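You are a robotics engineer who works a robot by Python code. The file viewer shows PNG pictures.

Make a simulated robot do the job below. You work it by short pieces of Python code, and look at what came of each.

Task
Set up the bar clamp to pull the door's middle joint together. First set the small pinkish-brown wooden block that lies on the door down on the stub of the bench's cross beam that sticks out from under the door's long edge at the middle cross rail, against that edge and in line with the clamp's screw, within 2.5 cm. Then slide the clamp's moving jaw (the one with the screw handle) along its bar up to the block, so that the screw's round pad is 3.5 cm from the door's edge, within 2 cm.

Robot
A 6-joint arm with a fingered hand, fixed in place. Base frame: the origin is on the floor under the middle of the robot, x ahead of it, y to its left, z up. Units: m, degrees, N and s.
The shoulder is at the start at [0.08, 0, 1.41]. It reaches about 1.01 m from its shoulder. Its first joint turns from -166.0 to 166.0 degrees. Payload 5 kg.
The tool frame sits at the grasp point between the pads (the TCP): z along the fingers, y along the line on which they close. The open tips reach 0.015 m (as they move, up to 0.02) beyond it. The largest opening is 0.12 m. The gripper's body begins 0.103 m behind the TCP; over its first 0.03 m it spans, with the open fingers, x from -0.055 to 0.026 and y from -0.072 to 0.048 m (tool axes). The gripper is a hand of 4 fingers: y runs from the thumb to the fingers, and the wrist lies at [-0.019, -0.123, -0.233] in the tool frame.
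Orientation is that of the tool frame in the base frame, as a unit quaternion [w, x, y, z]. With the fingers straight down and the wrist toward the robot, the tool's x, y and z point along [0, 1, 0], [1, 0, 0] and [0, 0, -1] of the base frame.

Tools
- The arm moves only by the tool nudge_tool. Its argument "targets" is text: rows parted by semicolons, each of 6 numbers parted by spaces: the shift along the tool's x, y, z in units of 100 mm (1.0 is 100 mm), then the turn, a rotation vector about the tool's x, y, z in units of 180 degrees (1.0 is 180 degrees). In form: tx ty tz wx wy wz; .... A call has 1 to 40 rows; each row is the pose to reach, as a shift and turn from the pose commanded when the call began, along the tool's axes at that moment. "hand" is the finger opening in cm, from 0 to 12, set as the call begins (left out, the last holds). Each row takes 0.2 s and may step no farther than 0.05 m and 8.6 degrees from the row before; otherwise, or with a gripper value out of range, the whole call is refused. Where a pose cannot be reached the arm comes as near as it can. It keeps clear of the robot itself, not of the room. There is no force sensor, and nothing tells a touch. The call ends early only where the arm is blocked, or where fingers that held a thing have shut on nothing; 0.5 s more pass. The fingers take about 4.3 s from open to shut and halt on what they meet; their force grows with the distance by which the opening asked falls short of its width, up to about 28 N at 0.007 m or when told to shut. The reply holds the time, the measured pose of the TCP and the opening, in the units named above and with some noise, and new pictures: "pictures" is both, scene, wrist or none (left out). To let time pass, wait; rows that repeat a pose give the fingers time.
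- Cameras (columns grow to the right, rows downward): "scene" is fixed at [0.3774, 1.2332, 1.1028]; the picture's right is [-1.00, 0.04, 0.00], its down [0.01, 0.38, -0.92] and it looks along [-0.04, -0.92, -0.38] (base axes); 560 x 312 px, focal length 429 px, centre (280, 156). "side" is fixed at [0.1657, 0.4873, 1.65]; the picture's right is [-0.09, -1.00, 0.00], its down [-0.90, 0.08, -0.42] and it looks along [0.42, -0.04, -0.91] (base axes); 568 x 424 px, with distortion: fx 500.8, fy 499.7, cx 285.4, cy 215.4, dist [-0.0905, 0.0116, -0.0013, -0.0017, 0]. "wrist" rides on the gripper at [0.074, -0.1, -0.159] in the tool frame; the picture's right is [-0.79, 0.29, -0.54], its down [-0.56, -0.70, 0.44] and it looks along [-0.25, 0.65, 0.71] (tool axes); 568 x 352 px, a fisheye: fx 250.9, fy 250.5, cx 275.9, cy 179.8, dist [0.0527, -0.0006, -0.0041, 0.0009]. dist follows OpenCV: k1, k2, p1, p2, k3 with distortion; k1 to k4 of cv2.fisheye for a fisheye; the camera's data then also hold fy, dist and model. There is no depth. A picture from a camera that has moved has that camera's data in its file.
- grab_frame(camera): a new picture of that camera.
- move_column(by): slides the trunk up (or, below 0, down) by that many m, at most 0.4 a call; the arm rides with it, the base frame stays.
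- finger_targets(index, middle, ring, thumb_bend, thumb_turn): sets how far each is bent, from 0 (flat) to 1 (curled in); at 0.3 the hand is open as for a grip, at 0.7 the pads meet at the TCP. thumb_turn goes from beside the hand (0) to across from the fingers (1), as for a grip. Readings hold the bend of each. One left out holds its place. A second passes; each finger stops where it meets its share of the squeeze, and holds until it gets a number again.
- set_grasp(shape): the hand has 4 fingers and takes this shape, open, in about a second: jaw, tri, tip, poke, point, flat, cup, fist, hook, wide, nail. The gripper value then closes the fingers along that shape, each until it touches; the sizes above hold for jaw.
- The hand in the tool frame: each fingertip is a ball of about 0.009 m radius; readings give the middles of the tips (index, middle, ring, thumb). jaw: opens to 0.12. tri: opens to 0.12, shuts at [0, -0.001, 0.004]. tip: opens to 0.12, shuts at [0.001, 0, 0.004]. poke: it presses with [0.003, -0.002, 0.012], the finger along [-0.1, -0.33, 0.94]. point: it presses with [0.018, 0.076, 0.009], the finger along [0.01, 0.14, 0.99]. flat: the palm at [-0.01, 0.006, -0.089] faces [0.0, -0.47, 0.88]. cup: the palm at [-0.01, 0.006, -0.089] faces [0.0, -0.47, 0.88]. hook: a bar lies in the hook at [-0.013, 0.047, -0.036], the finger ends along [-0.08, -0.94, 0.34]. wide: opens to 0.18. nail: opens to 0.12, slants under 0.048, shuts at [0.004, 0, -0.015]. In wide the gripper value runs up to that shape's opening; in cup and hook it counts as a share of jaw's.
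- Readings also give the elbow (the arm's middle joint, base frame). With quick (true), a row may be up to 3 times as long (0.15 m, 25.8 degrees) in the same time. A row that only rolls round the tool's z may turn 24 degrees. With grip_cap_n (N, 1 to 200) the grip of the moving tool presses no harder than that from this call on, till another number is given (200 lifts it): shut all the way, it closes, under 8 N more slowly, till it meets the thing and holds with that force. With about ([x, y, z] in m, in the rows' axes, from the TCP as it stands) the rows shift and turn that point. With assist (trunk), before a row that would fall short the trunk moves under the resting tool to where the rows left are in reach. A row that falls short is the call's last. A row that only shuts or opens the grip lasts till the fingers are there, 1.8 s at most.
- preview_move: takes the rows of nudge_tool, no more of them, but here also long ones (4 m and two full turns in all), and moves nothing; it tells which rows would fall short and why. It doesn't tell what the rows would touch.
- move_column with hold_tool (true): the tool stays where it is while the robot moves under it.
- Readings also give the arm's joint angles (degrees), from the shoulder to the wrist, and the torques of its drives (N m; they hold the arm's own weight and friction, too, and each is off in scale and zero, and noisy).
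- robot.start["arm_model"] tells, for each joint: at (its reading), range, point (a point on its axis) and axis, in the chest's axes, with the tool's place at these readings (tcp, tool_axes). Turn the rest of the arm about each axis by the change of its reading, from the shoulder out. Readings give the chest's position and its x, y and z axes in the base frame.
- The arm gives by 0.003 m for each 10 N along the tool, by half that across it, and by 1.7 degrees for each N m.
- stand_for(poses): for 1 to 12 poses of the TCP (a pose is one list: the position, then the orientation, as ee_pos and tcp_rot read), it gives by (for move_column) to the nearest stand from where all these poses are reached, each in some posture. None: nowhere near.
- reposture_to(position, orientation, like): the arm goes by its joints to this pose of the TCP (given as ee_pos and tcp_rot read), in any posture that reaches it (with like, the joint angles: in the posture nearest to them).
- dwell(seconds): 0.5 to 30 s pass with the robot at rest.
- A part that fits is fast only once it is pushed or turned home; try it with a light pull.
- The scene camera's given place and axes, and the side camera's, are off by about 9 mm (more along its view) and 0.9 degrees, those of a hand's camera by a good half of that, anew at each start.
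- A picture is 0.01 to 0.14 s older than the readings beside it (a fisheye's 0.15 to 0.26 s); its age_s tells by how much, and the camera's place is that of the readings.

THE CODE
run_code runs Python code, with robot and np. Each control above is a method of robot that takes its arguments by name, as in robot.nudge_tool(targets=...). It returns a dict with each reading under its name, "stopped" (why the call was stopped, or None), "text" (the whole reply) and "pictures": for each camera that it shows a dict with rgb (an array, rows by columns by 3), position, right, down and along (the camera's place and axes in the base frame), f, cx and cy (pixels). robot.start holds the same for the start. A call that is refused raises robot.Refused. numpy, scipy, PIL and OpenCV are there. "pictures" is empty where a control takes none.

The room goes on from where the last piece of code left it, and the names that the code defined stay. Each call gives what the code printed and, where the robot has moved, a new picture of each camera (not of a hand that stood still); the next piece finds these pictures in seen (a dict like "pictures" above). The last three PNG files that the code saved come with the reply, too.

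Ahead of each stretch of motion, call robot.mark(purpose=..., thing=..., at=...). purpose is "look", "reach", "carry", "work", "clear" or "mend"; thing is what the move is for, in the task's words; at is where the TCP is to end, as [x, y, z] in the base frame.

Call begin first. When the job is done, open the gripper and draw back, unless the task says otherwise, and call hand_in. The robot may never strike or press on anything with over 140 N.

Request:
begin()

```text
The code runs in /workdir/runs/start0.
clock: 0.0
ee_pos: [0.1143, 0.5851, 0.9525]
tcp_rot: [0.0, 0.707, 0.707, 0.0]
gripper_width: 0.1195
shape: jaw
bend: [0.3, 0.3, 0.3, 0.3, 0.97]
fingertips: [[0.0077, 0.0685, 0.0039], [-0.0139, 0.0686, 0.0059], [-0.0363, 0.069, -0.0003], [0.0002, -0.0684, 0.0022]]
joint angles: [-98.8, 31.5, 0.0, 82.6, -40.7, -114.2, 81.6]
joint torques: [-2.1, 26.71, 0.32, 12.04, -1.93, 0.38, 0.08]
elbow: [0.0429, 0.2445, 1.0833]
trunk travel left (down, up): [-0.689, 0.151]
chest position: [0.0004, 0.0014, 1.4101]
chest axes: [[1.0, 0.0, 0.0], [0.0, 1.0, -0.0002], [0.0, 0.0002, 1.0]]
at 0 s; pictures: scene, wrist, side
```

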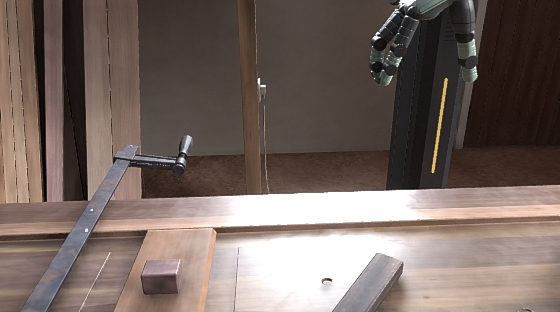

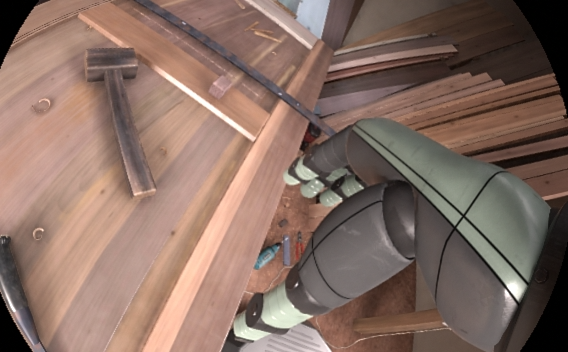

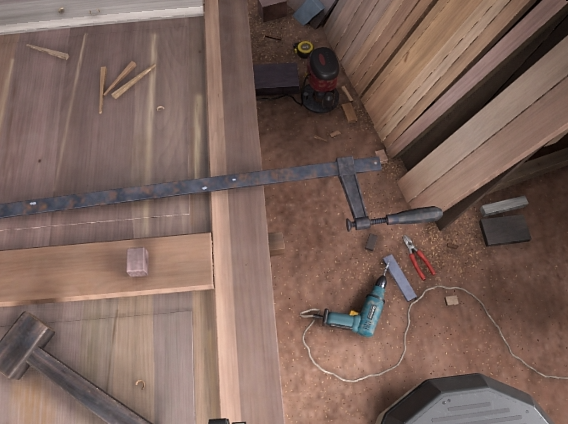

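```python
from PIL import Image
import cv2, json
st=robot.start
print({k:v for k,v in st.items() if k not in('pictures','text')})
for k,p in st['pictures'].items():
    print(k,{a:b for a,b in p.items() if a!='rgb'})
def save(img,name,box=None,s=3):
    im=Image.fromarray(np.asarray(img).astype(np.uint8))
    if box: im=im.crop(box)
    im=im.resize((int(im.width*s),int(im.height*s)),Image.BICUBIC); im.save(name)
save(st['pictures']['side']['rgb'],'side.png',s=2.5)
save(st['pictures']['scene']['rgb'],'scene.png',s=2.5)
save(st['pictures']['wrist']['rgb'],'wrist.png',s=2.5)
```

```text
{'stopped': None, 'clock': 0.0, 'ee_pos': [0.1143, 0.5851, 0.9525], 'tcp_rot': [0.0, 0.707, 0.707, 0.0], 'gripper_width': 0.1195, 'shape': 'jaw', 'bend': [0.3, 0.3, 0.3, 0.3, 0.97], 'fingertips': [[0.0077, 0.0685, 0.0039], [-0.0139, 0.0686, 0.0059], [-0.0363, 0.069, -0.0003], [0.0002, -0.0684, 0.0022]], 'joint angles': [-98.8, 31.5, 0.0, 82.6, -40.7, -114.2, 81.6], 'joint torques': [-2.1, 26.71, 0.32, 12.04, -1.93, 0.38, 0.08], 'elbow': [0.0429, 0.2445, 1.0833], 'trunk travel left (down, up)': [-0.689, 0.151], 'chest position': [0.0004, 0.0014, 1.4101], 'chest axes': [[1.0, 0.0, 0.0], [0.0, 1.0, -0.0002], [0.0, 0.0002, 1.0]], 'arm_model': {'at': [-98.8, 31.49, 0.0, 82.58, -40.69, -114.19, 81.57], 'range': [[-164.0, 164.0], [-66.0, 124.0], [0.0, 0.0], [2.0, 147.0], [-164.0, 164.0], [-115.0, 115.0], [-172.0, 172.0]], 'point': [[0.08, -0.0003, 0.1051], [0.08, -0.0003, 0.0001], [0.0702, 0.0628, -0.1041], [0.0424, 0.2425, -0.3268], [0.0248, 0.3563, -0.3178], [-0.0075, 0.5648, -0.2235], [0.0346, 0.5648, -0.2794]], 'axis': [[0.0, 0.0002, -1.0], [0.9882, 0.153, 0.0], [0.0, 0.0, 0.0], [0.9882, 0.153, 0.0], [-0.1397, 0.9022, 0.408], [0.79, -0.1468, 0.5952], [0.6018, 0.0001, -0.7987]], 'slides': [False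, False, False, False, False, False, False], 'tcp': [0.1154, 0.5843, -0.4565], 'tool_axes': [[0.0001, 1.0, 0.0002], [1.0, -0.0001, -0.0001], [-0.0001, 0.0002, -1.0]]}}
scene {'position': array([0.3774, 1.2332, 1.1028]), 'right': array([-0.9993,  0.038 ,  0.    ]), 'down': array([ 0.0145,  0.3824, -0.9239]), 'along': array([-0.0351, -0.9232, -0.3827]), 'f': 428.6, 'cx': 280.0, 'cy': 156.0, 'age_s': 0.022}
wrist {'position': array([0.0156, 0.6586, 1.1123]), 'right': array([ 0.2883, -0.7892,  0.5422]), 'down': array([-0.7006, -0.5598, -0.4424]), 'along': array([ 0.6528, -0.2523, -0.7144]), 'f': 250.9, 'cx': 275.9, 'cy': 179.8, 'fy': 250.5, 'dist': array([ 0.0527, -0.0006, -0.0041,  0.0009]), 'model': 'fisheye', 'age_s': 0.198}
side {'position': array([0.1657, 0.4873, 1.65  ]), 'right': array([-0.0917, -0.9958,  0.    ]), 'down': array([-0.9028,  0.0832, -0.422 ]), 'along': array([ 0.4202, -0.0387, -0.9066]), 'f': 500.8, 'cx': 285.4, 'cy': 215.4, 'fy': 499.7, 'dist': array([-0.0905,  0.0116, -0.0013, -0.0017,  0.    ]), 'model': 'radial', 'age_s': 0.043}
at 0 s; pictures: side.png, scene.png, wrist.png
```

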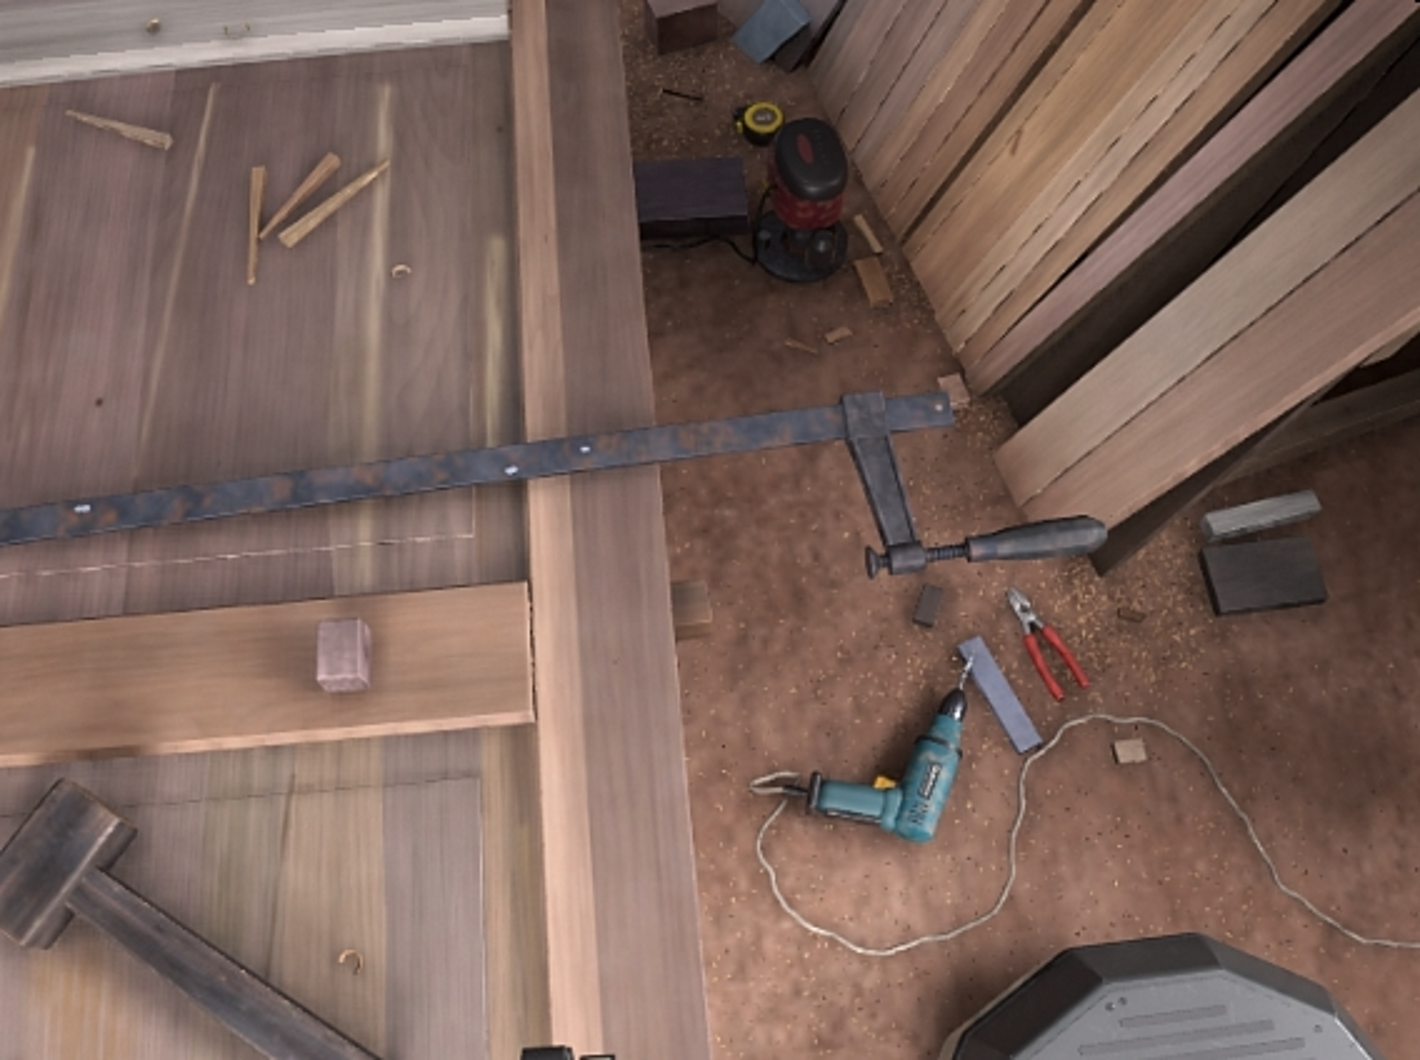

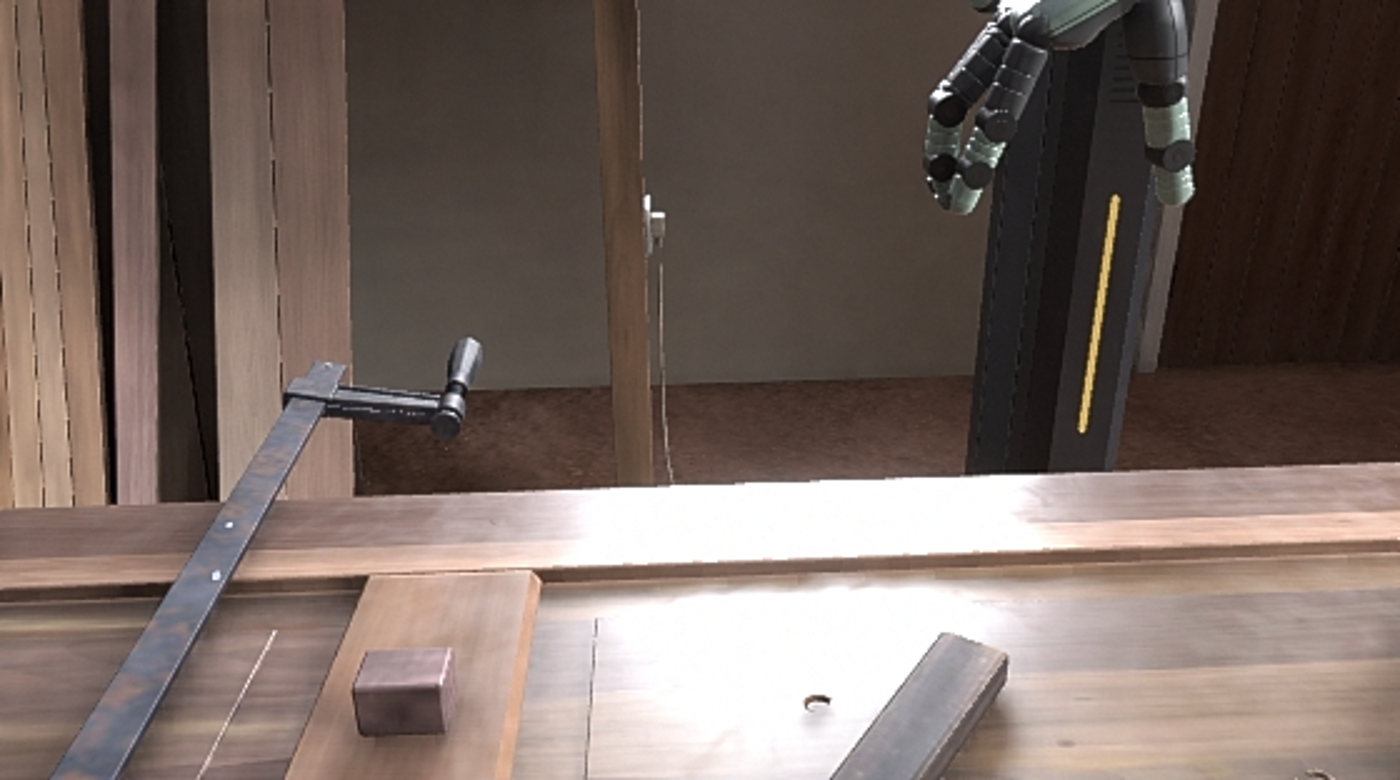

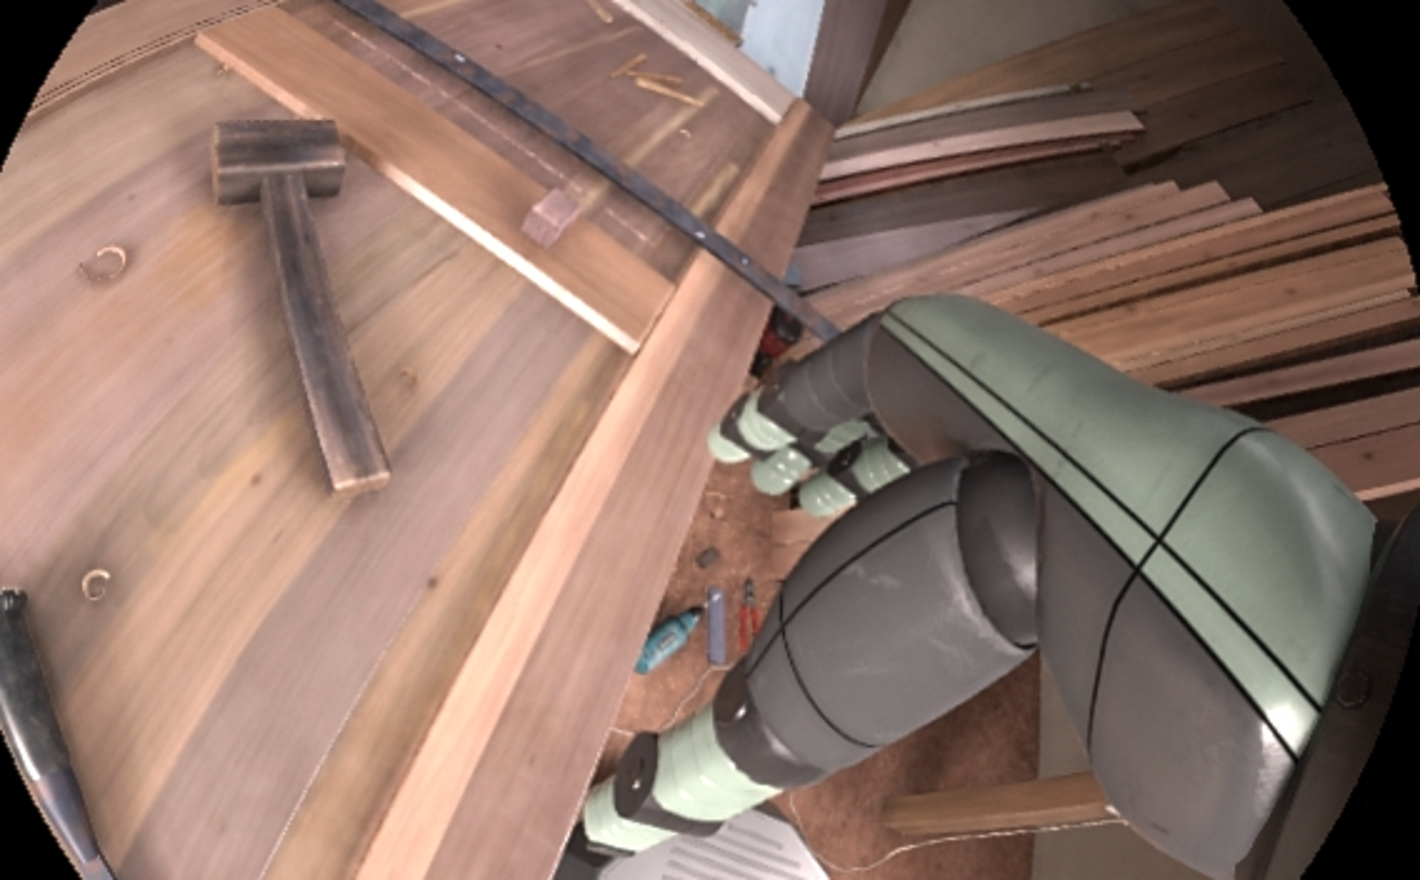

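```python
P0=st['pictures']
def avg(cam,n=6):
    ims=[]
    for i in range(n):
        r=robot.grab_frame(camera=cam)
        p=r['pictures'][cam]; ims.append(p['rgb'].astype(float))
    q=dict(p); q['rgb']=np.mean(ims,0); return q
A={c:avg(c) for c in('side','scene','wrist')}
from PIL import ImageDraw
def crop(p,name,box,s=8,grid=10,gamma=1.0,pts=None):
    img=np.clip(255*(np.asarray(p['rgb'],float)/255)**gamma,0,255).astype(np.uint8)
    im=Image.fromarray(img).crop(box); im=im.resize((im.width*s,im.height*s),Image.BICUBIC)
    d=ImageDraw.Draw(im)
    for u in range((box[0]//grid+1)*grid,box[2],grid):
        x=(u-box[0]+.5)*s; d.line([(x,0),(x,8)],fill=(255,255,0)); d.text((x+2,8),str(u),fill=(255,255,0))
        for v in range((box[1]//grid+1)*grid,box[3],grid):
            y=(v-box[1]+.5)*s; d.ellipse([x-1,y-1,x+1,y+1],fill=(0,255,255))
    for v in range((box[1]//grid+1)*grid,box[3],grid):
        y=(v-box[1]+.5)*s; d.line([(0,y),(8,y)],fill=(255,255,0)); d.text((10,y-4),str(v),fill=(255,255,0))
    if pts is not None:
        for u,v in pts:
            x=(u-box[0]+.5)*s;y=(v-box[1]+.5)*s; d.ellipse([x-3,y-3,x+3,y+3],outline=(255,0,0))
    im.save(name)
crop(A['side'],'a.png',(110,220,300,300),7)
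crop(A['side'],'b.png',(320,140,460,250),9)
crop(A['scene'],'c.png',(100,215,230,312),10)
```

```text
at 0 s; pictures: a.png, b.png, c.png
```

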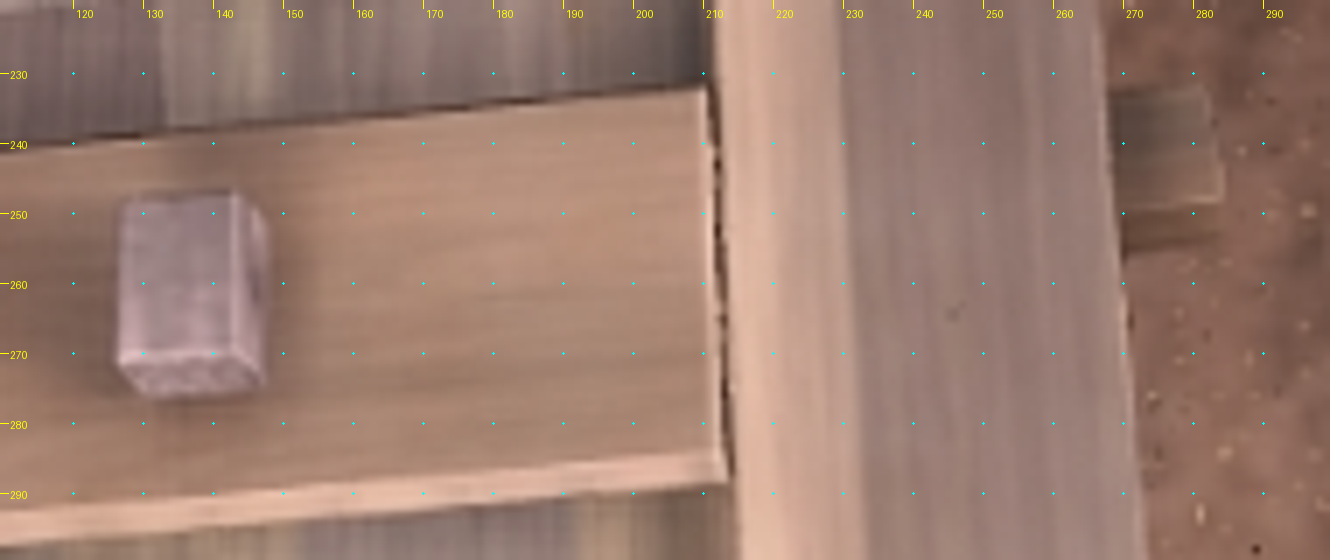

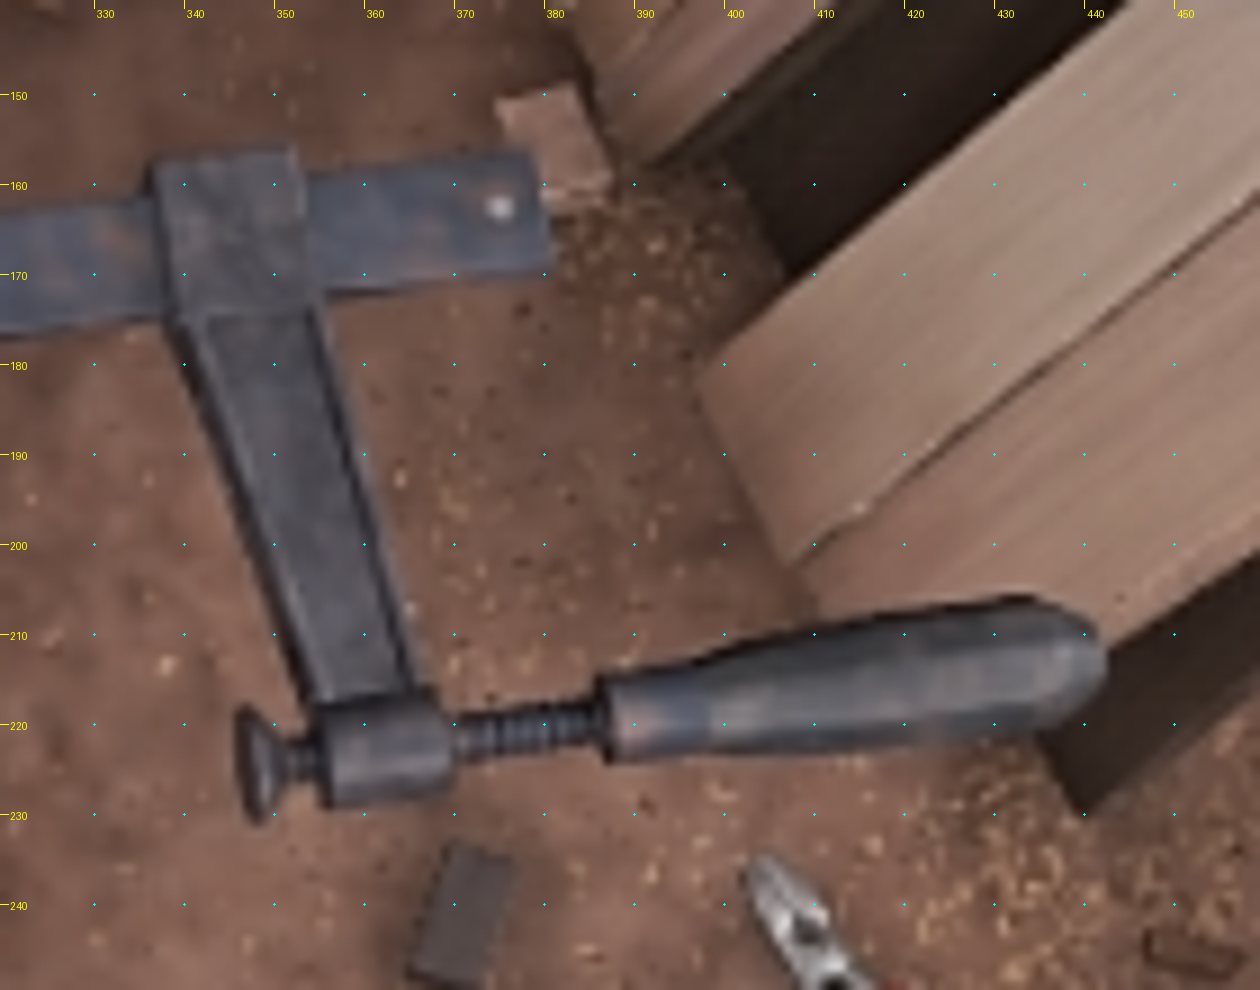

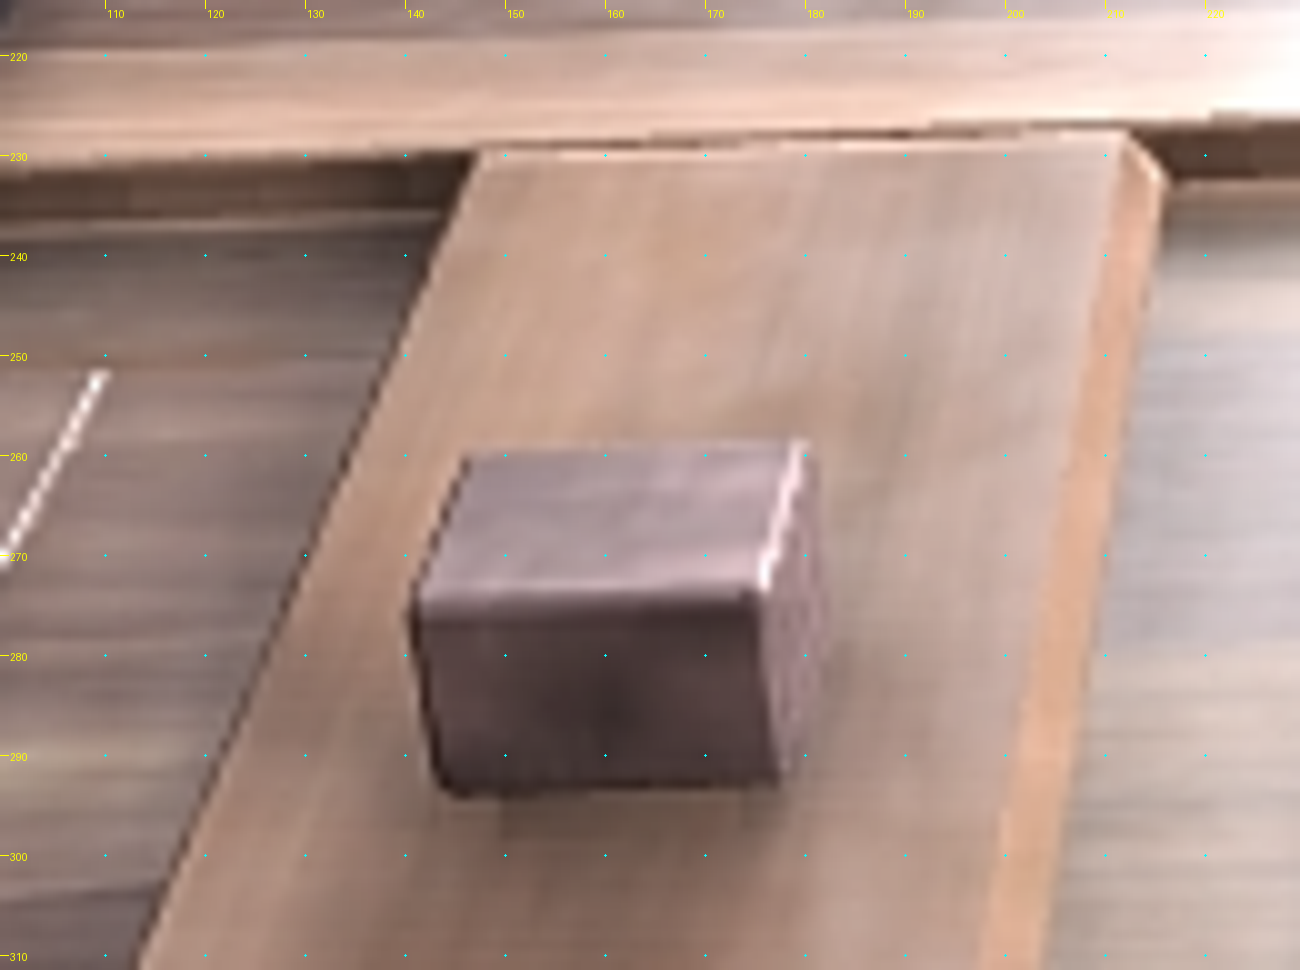

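```python
crop(A['scene'],'a.png',(70,120,210,245),8,gamma=0.8)
crop(A['wrist'],'b.png',(170,10,350,160),7)
crop(A['side'],'c.png',(0,160,290,230),5)
```

```text
at 0 s; pictures: a.png, b.png, c.png
```

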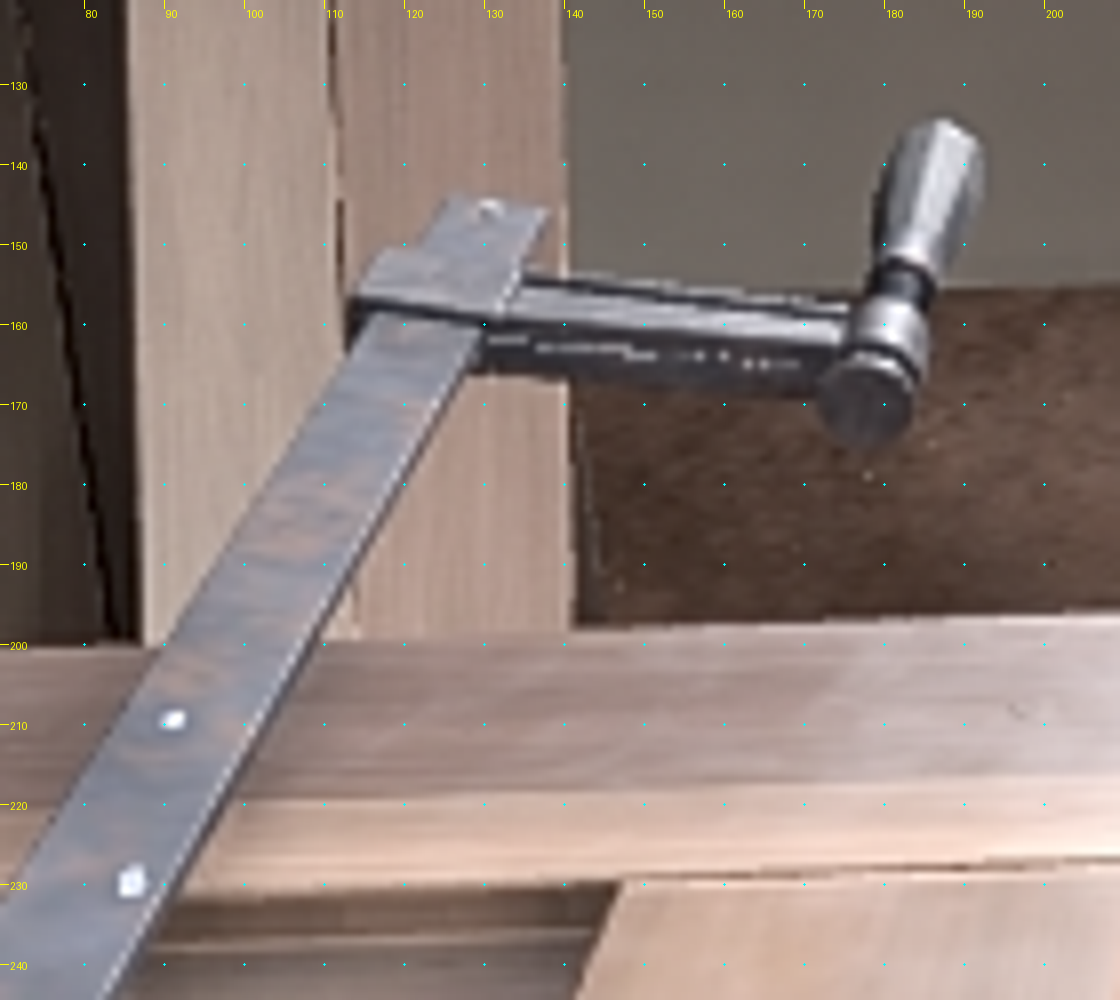

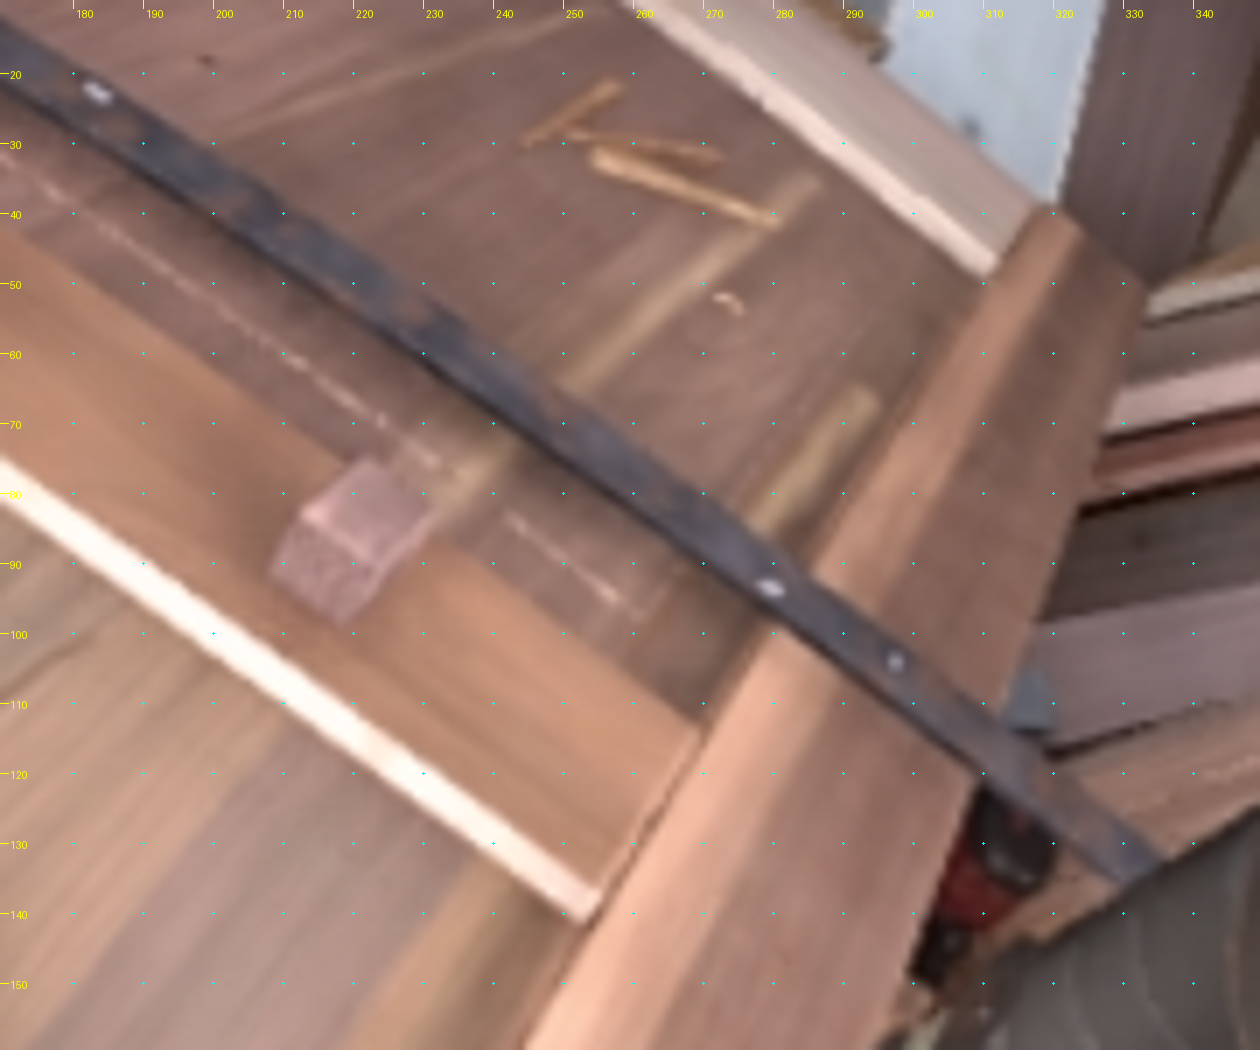

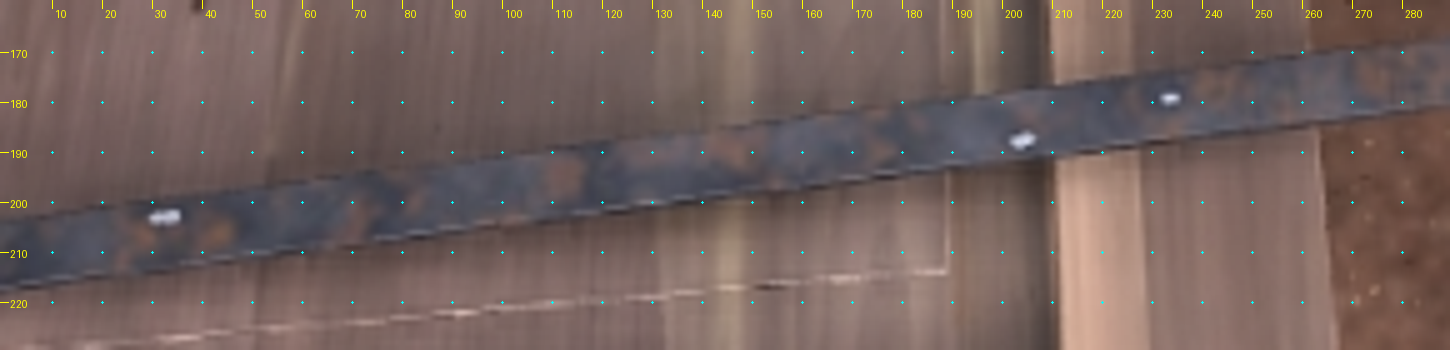

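```python
crop(A['scene'],'a.png',(350,0,500,100),8,gamma=0.7)
crop(A['side'],'b.png',(0,290,300,424),5)
crop(A['wrist'],'c.png',(120,130,380,352),5)
```

```text
at 0 s; pictures: a.png, b.png, c.png
```

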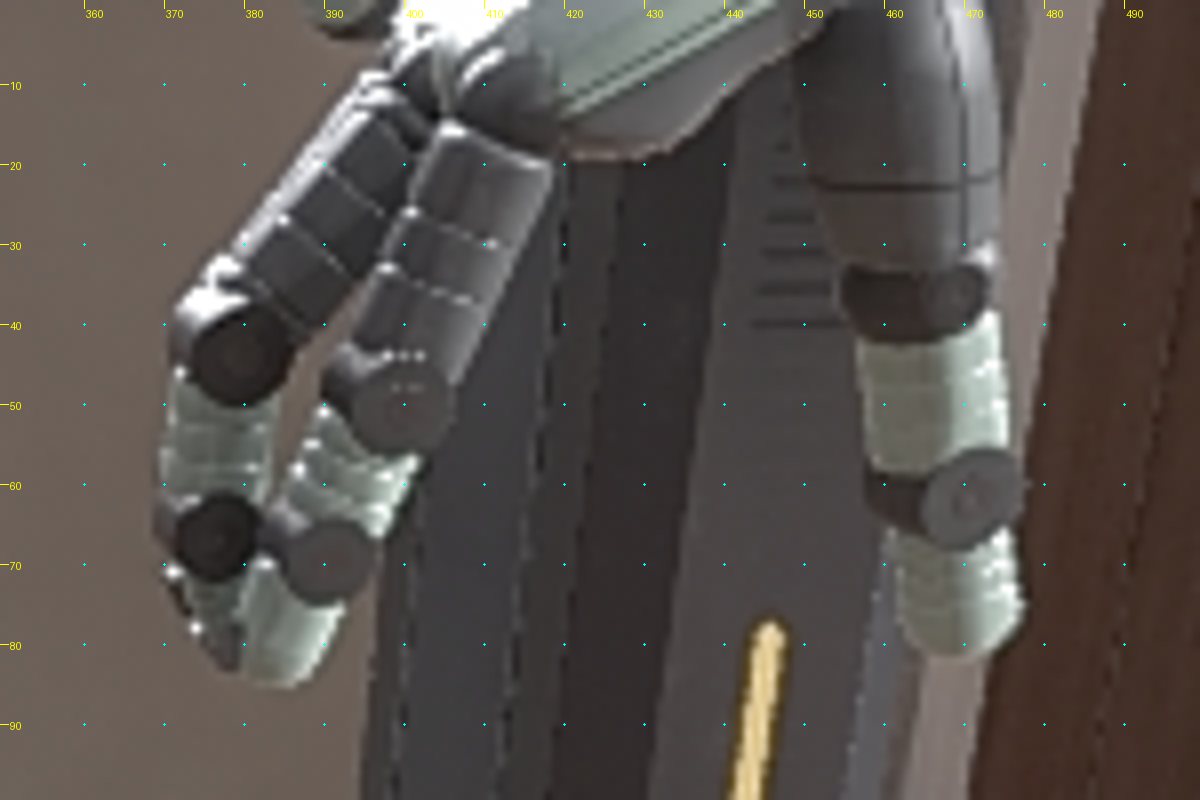

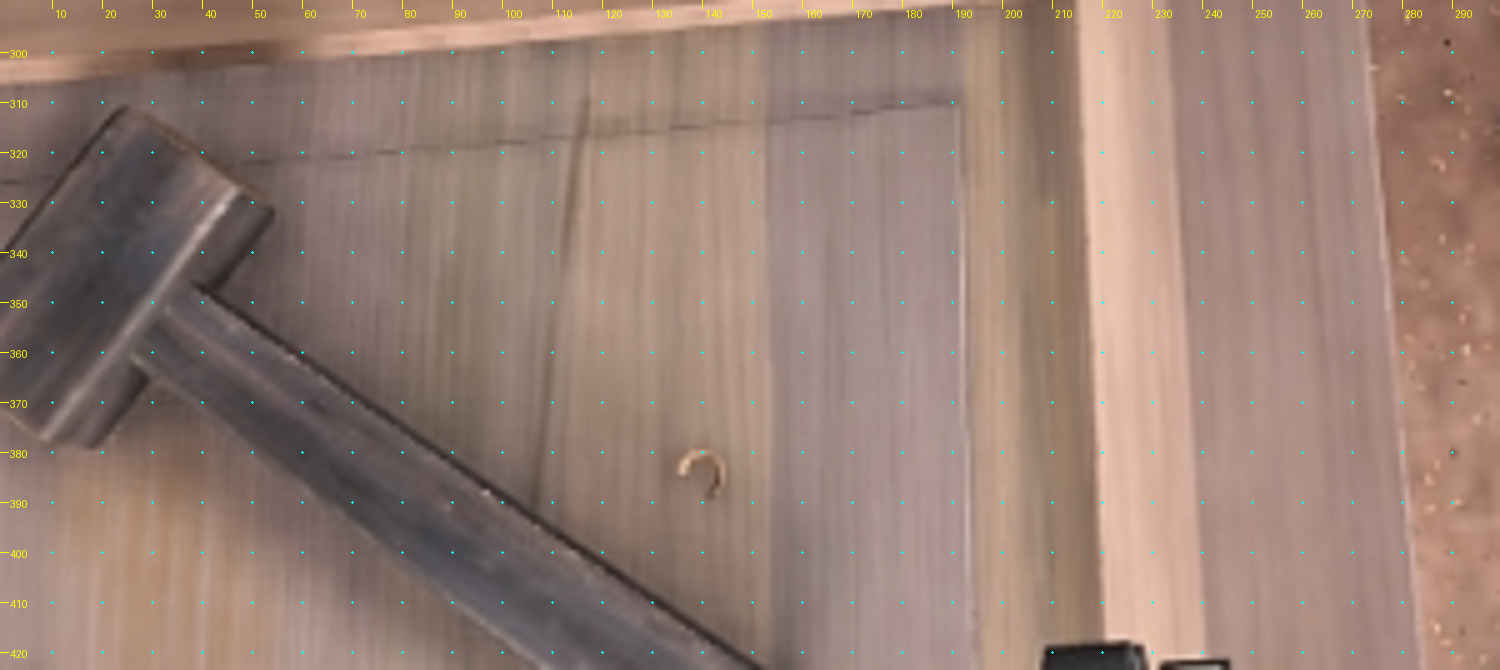

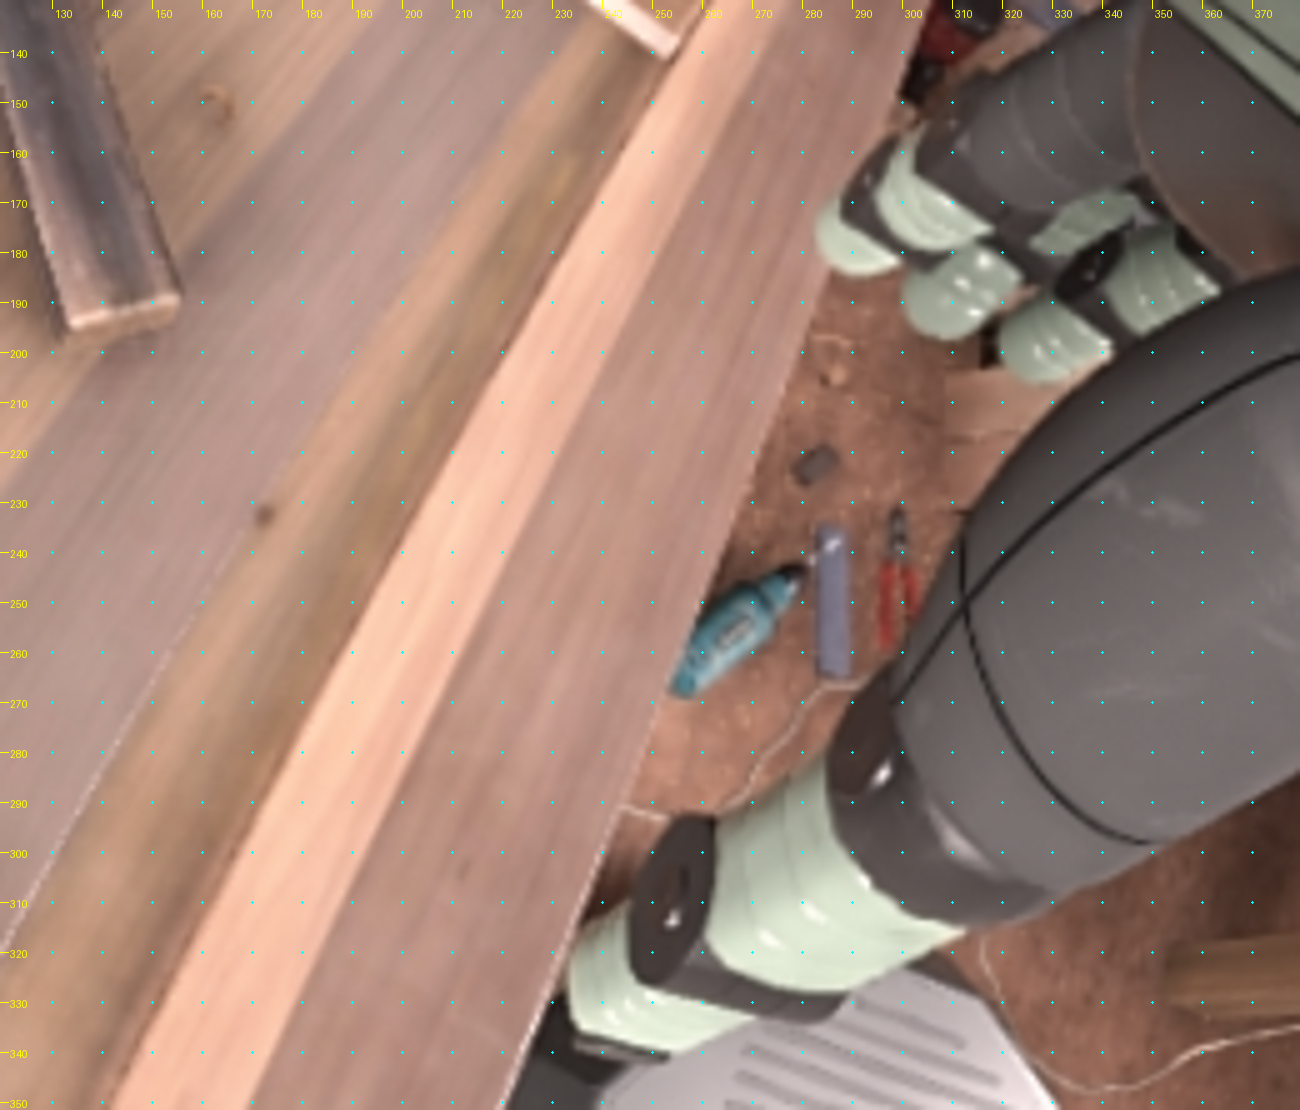

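```python
from scipy.spatial.transform import Rotation as Rot
from scipy.optimize import least_squares
def camR(p):
    R=np.array([p['right'],p['down'],p['along']]).T
    U,_,V=np.linalg.svd(R); return U@V
def qR(q): return Rot.from_quat([q[1],q[2],q[3],q[0]]).as_matrix()
def Rq(R):
    q=Rot.from_matrix(R).as_quat(); return [q[3],q[0],q[1],q[2]]
def pose(p,d=None):
    R=camR(p); t=np.array(p['position'],float)
    if d is not None:
        t=t+R@d[:3]; R=R@Rot.from_rotvec(d[3:6]).as_matrix()
    return R,t
def proj(p,X,d=None):
    R,t=pose(p,d); c=(np.atleast_2d(X)-t)@R
    m=p.get('model'); fy=p.get('fy',p['f'])
    if m=='fisheye':
        r=np.hypot(c[:,0],c[:,1])+1e-12; th=np.arctan2(r,c[:,2]); k=p['dist']
        td=th*(1+k[0]*th**2+k[1]*th**4+k[2]*th**6+k[3]*th**8); x=c[:,0]/r*td; y=c[:,1]/r*td
    else:
        x=c[:,0]/c[:,2]; y=c[:,1]/c[:,2]
        if m=='radial':
            k1,k2,p1,p2,k3=p['dist']; r2=x*x+y*y; g=1+k1*r2+k2*r2**2+k3*r2**3
            x,y=x*g+2*p1*x*y+p2*(r2+2*x*x), y*g+p1*(r2+2*y*y)+2*p2*x*y
    return np.c_[p['f']*x+p['cx']-.5,fy*y+p['cy']-.5]
def ray(p,uv,d=None):
    R,t=pose(p,d); K=np.array([[p['f'],0,p['cx']-.5],[0,p.get('fy',p['f']),p['cy']-.5],[0,0,1]])
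    uv=np.array(uv,float).reshape(1,1,2); m=p.get('model')
    if m=='fisheye': n=cv2.fisheye.undistortPoints(uv,K,np.array(p['dist']))[0,0]
    else: n=cv2.undistortPoints(uv,K,np.array(p['dist']) if m else None)[0,0]
    v=R@np.array([n[0],n[1],1]); return t,v/np.linalg.norm(v)
def onz(p,uv,z,d=None,ax=2):
    t,v=ray(p,uv,d); return t+v*(z-t[ax])/v[ax]
V={'side':(A['side'],'side'),'scene':(A['scene'],'scene'),'w0':(A['wrist'],'wrist')}
obs={
'spot1':{'side':(32.5,202.9),'w0':(183.4,22.8)},
'spot2':{'side':(204.1,187.6),'scene':(86,229.8),'w0':(279.6,93.4)},
'spot3':{'side':(233.6,179.1),'scene':(91.3,209.4),'w0':(297.5,104)},
'rivet':{'side':(375.1,162.5),'scene':(130.8,145.5)},
'pad':{'side':(346.3,224.5),'scene':(177.7,170.2)},
'railF':{'side':(210.3,232.1),'scene':(147.2,229.8),'w0':(269.7,114)},
'railN':{'side':(212,284),'scene':(211.8,227.8),'w0':(255.5,137)},
'railNb':{'side':(213.2,288.3),'scene':(216.2,232.2),'w0':(253,141.7)},
'b++':{'side':(127,248.3),'scene':(141,274.5),'w0':(222,74.8)},
'b+-':{'side':(143.3,247),'scene':(146.2,260),'w0':(231.5,82)},
'b--':{'side':(143,269.8),'scene':(179.7,258.7),'w0':(222.3,90)},
'b-+':{'side':(126.5,270.8),'scene':(175.8,273.3),'w0':(213,83)},
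'bb-+':{'side':(130.5,276.5),'scene':(177.5,293.3),'w0':(208,91.5)},
'bb--':{'side':(147.3,275.3),'w0':(218.5,99)},
'shav':{'side':(140,384),'scene':(327,281),'w0':(163,150)},
'pan1':{'side':(189,213.8),'scene':(109.7,251.5),'w0':(261,98)},
'fl1':{'side':(370.8,241.5),'w0':(282.5,222.5)},
'fl2':{'side':(411.5,298.5),'w0':(286.5,265)},
'sl++':{'side':(336.5,157.3),'scene':(113.3,156.5)},
'sl-+':{'side':(338.3,174.7),'scene':(131.5,159)},
'sl+-':{'side':(352.3,155.8),'scene':(117.5,150.7)},
}
R0=qR(st['tcp_rot']); p0=np.array(st['ee_pos']); ft=np.array(st['fingertips'])@R0.T+p0
known=[('scene',ft[3],(469.3,74.8),1.2),('scene',ft[0],(385.5,78.7),1.2),('w0',ft[0],(291,176),1.5),('w0',ft[1],(309,189),1.5),('w0',ft[2],(328,197),1.5)]
for v,X,uv,s in known: print(v,proj(V[v][0],X),uv)
def tri(o,D=None):
    Am=np.zeros((3,3));b=np.zeros(3)
    for v,uv in o.items():
        t,r=ray(V[v][0],uv,None if D is None else D[V[v][1]]); M=np.eye(3)-np.outer(r,r); Am+=M;b+=M@t
    return np.linalg.solve(Am,b)
cams=['side','scene','wrist']
def BA(extra=None):
    names=list(obs); x0=np.r_[np.zeros(18),np.concatenate([tri(obs[n]) for n in names])]
    def res(x):
        D={c:x[6*i:6*i+6] for i,c in enumerate(cams)}; X=dict(zip(names,x[18:].reshape(-1,3))); r=[]
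        for c in cams:
            k=.55 if c=='wrist' else 1
            r+=list(D[c][:3]/(np.array([.005,.005,.008])*k))+list(D[c][3:]/(np.radians(.55)*k))
        for n in names:
            for v,uv in obs[n].items(): r+=list((proj(V[v][0],X[n],D[V[v][1]])[0]-uv)/.6)
        for v,Xk,uv,s in known: r+=list((proj(V[v][0],Xk,D[V[v][1]])[0]-uv)/s)
        r+=[(X['railF'][2]-X['railN'][2])/.001,(X['fl1'][2]-.02)/.015,(X['fl2'][2]-.015)/.015]
        if extra: r+=extra(X,D)
        return np.array(r)
    s=least_squares(res,x0,loss='soft_l1',x_scale=0.01)
    x=s.x; D={c:x[6*i:6*i+6] for i,c in enumerate(cams)}; X=dict(zip(names,x[18:].reshape(-1,3)))
    C=np.linalg.inv(s.jac.T@s.jac); sd=np.sqrt(np.diag(C))[18:].reshape(-1,3)
    for c in cams: print(c,np.round(D[c][:3]*1000,1),np.round(np.degrees(D[c][3:]),2))
    for i,n in enumerate(names): print(n,np.round(X[n],4),np.round(sd[i]*1000,1),{v:np.round(proj(V[v][0],X[n],D[V[v][1]])[0]-uv,1).tolist() for v,uv in obs[n].items()})
    for v,Xk,uv,s_ in known: print(v,np.round(proj(V[v][0],Xk,D[V[v][1]])[0]-uv,1))
    return D,X
D,X=BA()
```

```text
scene [[476.20603026  83.85624367]] (469.3, 74.8)
scene [[390.47408267  86.8402457 ]] (385.5, 78.7)
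w0 [[287.15369331 171.17664166]] (291, 176)
w0 [[302.81598027 184.33095837]] (309, 189)
w0 [[323.34523058 193.65076881]] (328, 197)
side [-1.3 -0.7  6.6] [-0.28 -0.21  0.48]
scene [ 0.9  1.7 -8.4] [-0.73  0.29  0.99]
wrist [-4.1 -3.1  2.6] [ 0.16 -0.04 -0.19]
spot1 [0.675  0.9805 0.7173] [6.2 5.1 6. ] {'side': [-0.0, 0.0], 'w0': [0.0, 0.0]}
spot2 [0.6759 0.6161 0.7122] [5.1 3.  3.9] {'side': [-0.0, 0.2], 'scene': [-0.2, -0.2], 'w0': [-0.1, 0.2]}
spot3 [0.6887 0.5526 0.7148] [5.2 3.1 3.9] {'side': [0.0, 0.1], 'scene': [-0.1, -0.1], 'w0': [-0.1, 0.1]}
rivet [0.6983 0.248  0.7169] [5.9 5.1 5.3] {'side': [-0.0, -0.2], 'scene': [0.2, 0.1]}
pad [0.575  0.3255 0.6818] [4.7 4.2 4.9] {'side': [-0.0, -0.1], 'scene': [0.1, 0.0]}
railF [0.5776 0.6077 0.7016] [4.2 2.7 3.4] {'side': [0.1, 0.0], 'scene': [0.0, 0.1], 'w0': [0.1, -0.1]}
railN [0.4673 0.6087 0.7015] [3.3 2.4 3.3] {'side': [0.1, -0.2], 'scene': [0.2, -0.0], 'w0': [-0.1, -0.1]}
railNb [0.4609 0.6073 0.6913] [3.3 2.6 3.4] {'side': [0.4, 0.1], 'scene': [0.0, 0.0], 'w0': [-0.2, -0.5]}
b++ [0.5446 0.7682 0.7345] [3.9 2.9 3.3] {'side': [0.1, 0.3], 'scene': [-0.2, -0.1], 'w0': [-0.3, -0.0]}
b+- [0.5448 0.7367 0.7341] [3.9 2.8 3.2] {'side': [-0.2, 0.1], 'scene': [-0.0, 0.0], 'w0': [0.3, 0.1]}
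b-- [0.4978 0.7371 0.7341] [3.5 2.8 3.1] {'side': [-0.5, -0.0], 'scene': [0.1, 0.1], 'w0': [1.0, 0.2]}
b-+ [0.4983 0.768  0.7336] [3.5 2.8 3.2] {'side': [0.2, 0.2], 'scene': [-0.1, -0.0], 'w0': [-0.1, -0.2]}
bb-+ [0.4989 0.7697 0.7013] [3.6 2.8 3.4] {'side': [0.1, -0.5], 'scene': [0.2, -0.1], 'w0': [-0.6, 0.0]}
bb-- [0.4959 0.7356 0.7049] [4.1 2.8 4.5] {'side': [-0.1, -0.0], 'w0': [0.1, 0.1]}
shav [0.2899 0.7507 0.6951] [2.3 2.4 3.1] {'side': [-0.3, -0.2], 'scene': [0.0, -0.1], 'w0': [0.0, 0.3]}
pan1 [0.6285 0.6523 0.6917] [4.6 2.9 3.8] {'side': [0.0, -0.1], 'scene': [0.1, 0.1], 'w0': [0.1, -0.2]}
fl1 [0.7829 0.1373 0.0148] [ 9.2  7.5 12.6] {'side': [-0.2, -0.0], 'w0': [0.2, 0.2]}
fl2 [0.5651 0.0337 0.0136] [ 7.5  8.  11.9] {'side': [0.1, 0.1], 'w0': [-0.0, -0.2]}
sl++ [0.7151 0.33   0.7236] [5.8 4.4 4.9] {'side': [-0.0, -0.0], 'scene': [0.0, 0.0]}
sl-+ [0.6755 0.3311 0.7167] [5.5 4.3 4.8] {'side': [0.0, 0.2], 'scene': [-0.2, -0.1]}
sl+- [0.7156 0.2957 0.7236] [5.9 4.7 5.1] {'side': [-0.0, -0.1], 'scene': [0.1, 0.0]}
scene [0.4 0.1]
scene [-0.3  0.5]
w0 [ 0.7 -1. ]
w0 [-1.7 -0.7]
w0 [-0.1  0.7]
at 0 s; pictures: none, as the robot has not moved
```

```python
S=A['side'];Sc=A['scene']
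np.set_printoptions(precision=4,suppress=True,linewidth=150)
for uv in [(261.3,160),(263.3,188),(267.2,230),(269.8,260),(273,295),(283.5,420)]: print('edge',onz(S,uv,.7016,D['side']))
for uv in [(80,200.2),(145,198.1),(205,195.8),(400,189),(550,185.3)]: print('edge sc',onz(Sc,uv,.7016,D['scene']))
for uv in [(308,122),(285,188),(262,245),(220,350)]: print('edge w',onz(A['wrist'],uv,.7016,D['wrist']))
for z in(.67,.66,.65):
    print(z,[onz(S,uv,z,D['side']) for uv in[(267.5,232.7),(281.8,231.7),(284.2,248),(269,249.5)]])
for uv in[(346.3,224.5),(355.5,223.5),(369.5,222),(386.5,219.5),(442,213)]: print('screw',onz(S,uv,.682,D['side']))
for uv,z in[((338,176),.712),((355.5,173.5),.712),((353,218),.69),((366.3,216),.69)]: print('arm',onz(S,uv,z,D['side']))
crop(S,'a.png',(255,215,305,270),18,gamma=.7,grid=5)
print(robot.start['text'])
```

```text
edge [0.7378 0.4907 0.7016]
edge [0.6684 0.4919 0.7016]
edge [0.5707 0.4917 0.7016]
edge [0.5054 0.4919 0.7016]
edge [0.4331 0.4919 0.7016]
edge [0.2031 0.4937 0.7016]
edge sc [0.7335 0.4921 0.7016]
edge sc [0.6084 0.4931 0.7016]
edge sc [0.492  0.4925 0.7016]
edge sc [0.1043 0.4933 0.7016]
edge sc [-0.1991  0.5004  0.7016]
edge w [0.667  0.4937 0.7016]
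edge w [0.3878 0.49   0.7016]
edge w [0.2322 0.4933 0.7016]
edge w [0.0255 0.4952 0.7016]
0.67 [array([0.578 , 0.4917, 0.67  ]), array([0.5772, 0.4615, 0.67  ]), array([0.54, 0.46, 0.67]), array([0.5399, 0.4917, 0.67  ])]
0.66 [array([0.5822, 0.4917, 0.66  ]), array([0.5814, 0.4612, 0.66  ]), array([0.5439, 0.4597, 0.66  ]), array([0.5437, 0.4918, 0.66  ])]
0.65 [array([0.5864, 0.4917, 0.65  ]), array([0.5856, 0.4609, 0.65  ]), array([0.5477, 0.4594, 0.65  ]), array([0.5475, 0.4918, 0.65  ])]
screw [0.5748 0.3256 0.682 ]
screw [0.5751 0.306  0.682 ]
screw [0.5755 0.276  0.682 ]
screw [0.5776 0.2391 0.682 ]
screw [0.5804 0.1173 0.682 ]
arm [0.6756 0.3314 0.712 ]
arm [0.6779 0.2933 0.712 ]
arm [0.5847 0.3107 0.69  ]
arm [0.5865 0.2822 0.69  ]
clock: 0.0
ee_pos: [0.1143, 0.5851, 0.9525]
tcp_rot: [0.0, 0.707, 0.707, 0.0]
gripper_width: 0.1195
shape: jaw
bend: [0.3, 0.3, 0.3, 0.3, 0.97]
fingertips: [[0.0077, 0.0685, 0.0039], [-0.0139, 0.0686, 0.0059], [-0.0363, 0.069, -0.0003], [0.0002, -0.0684, 0.0022]]
joint angles: [-98.8, 31.5, 0.0, 82.6, -40.7, -114.2, 81.6]
joint torques: [-2.1, 26.71, 0.32, 12.04, -1.93, 0.38, 0.08]
elbow: [0.0429, 0.2445, 1.0833]
trunk travel left (down, up): [-0.689, 0.151]
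chest position: [0.0004, 0.0014, 1.4101]
chest axes: [[1.0, 0.0, 0.0], [0.0, 1.0, -0.0002], [0.0, 0.0002, 1.0]]
at 0 s; pictures: a.png
```

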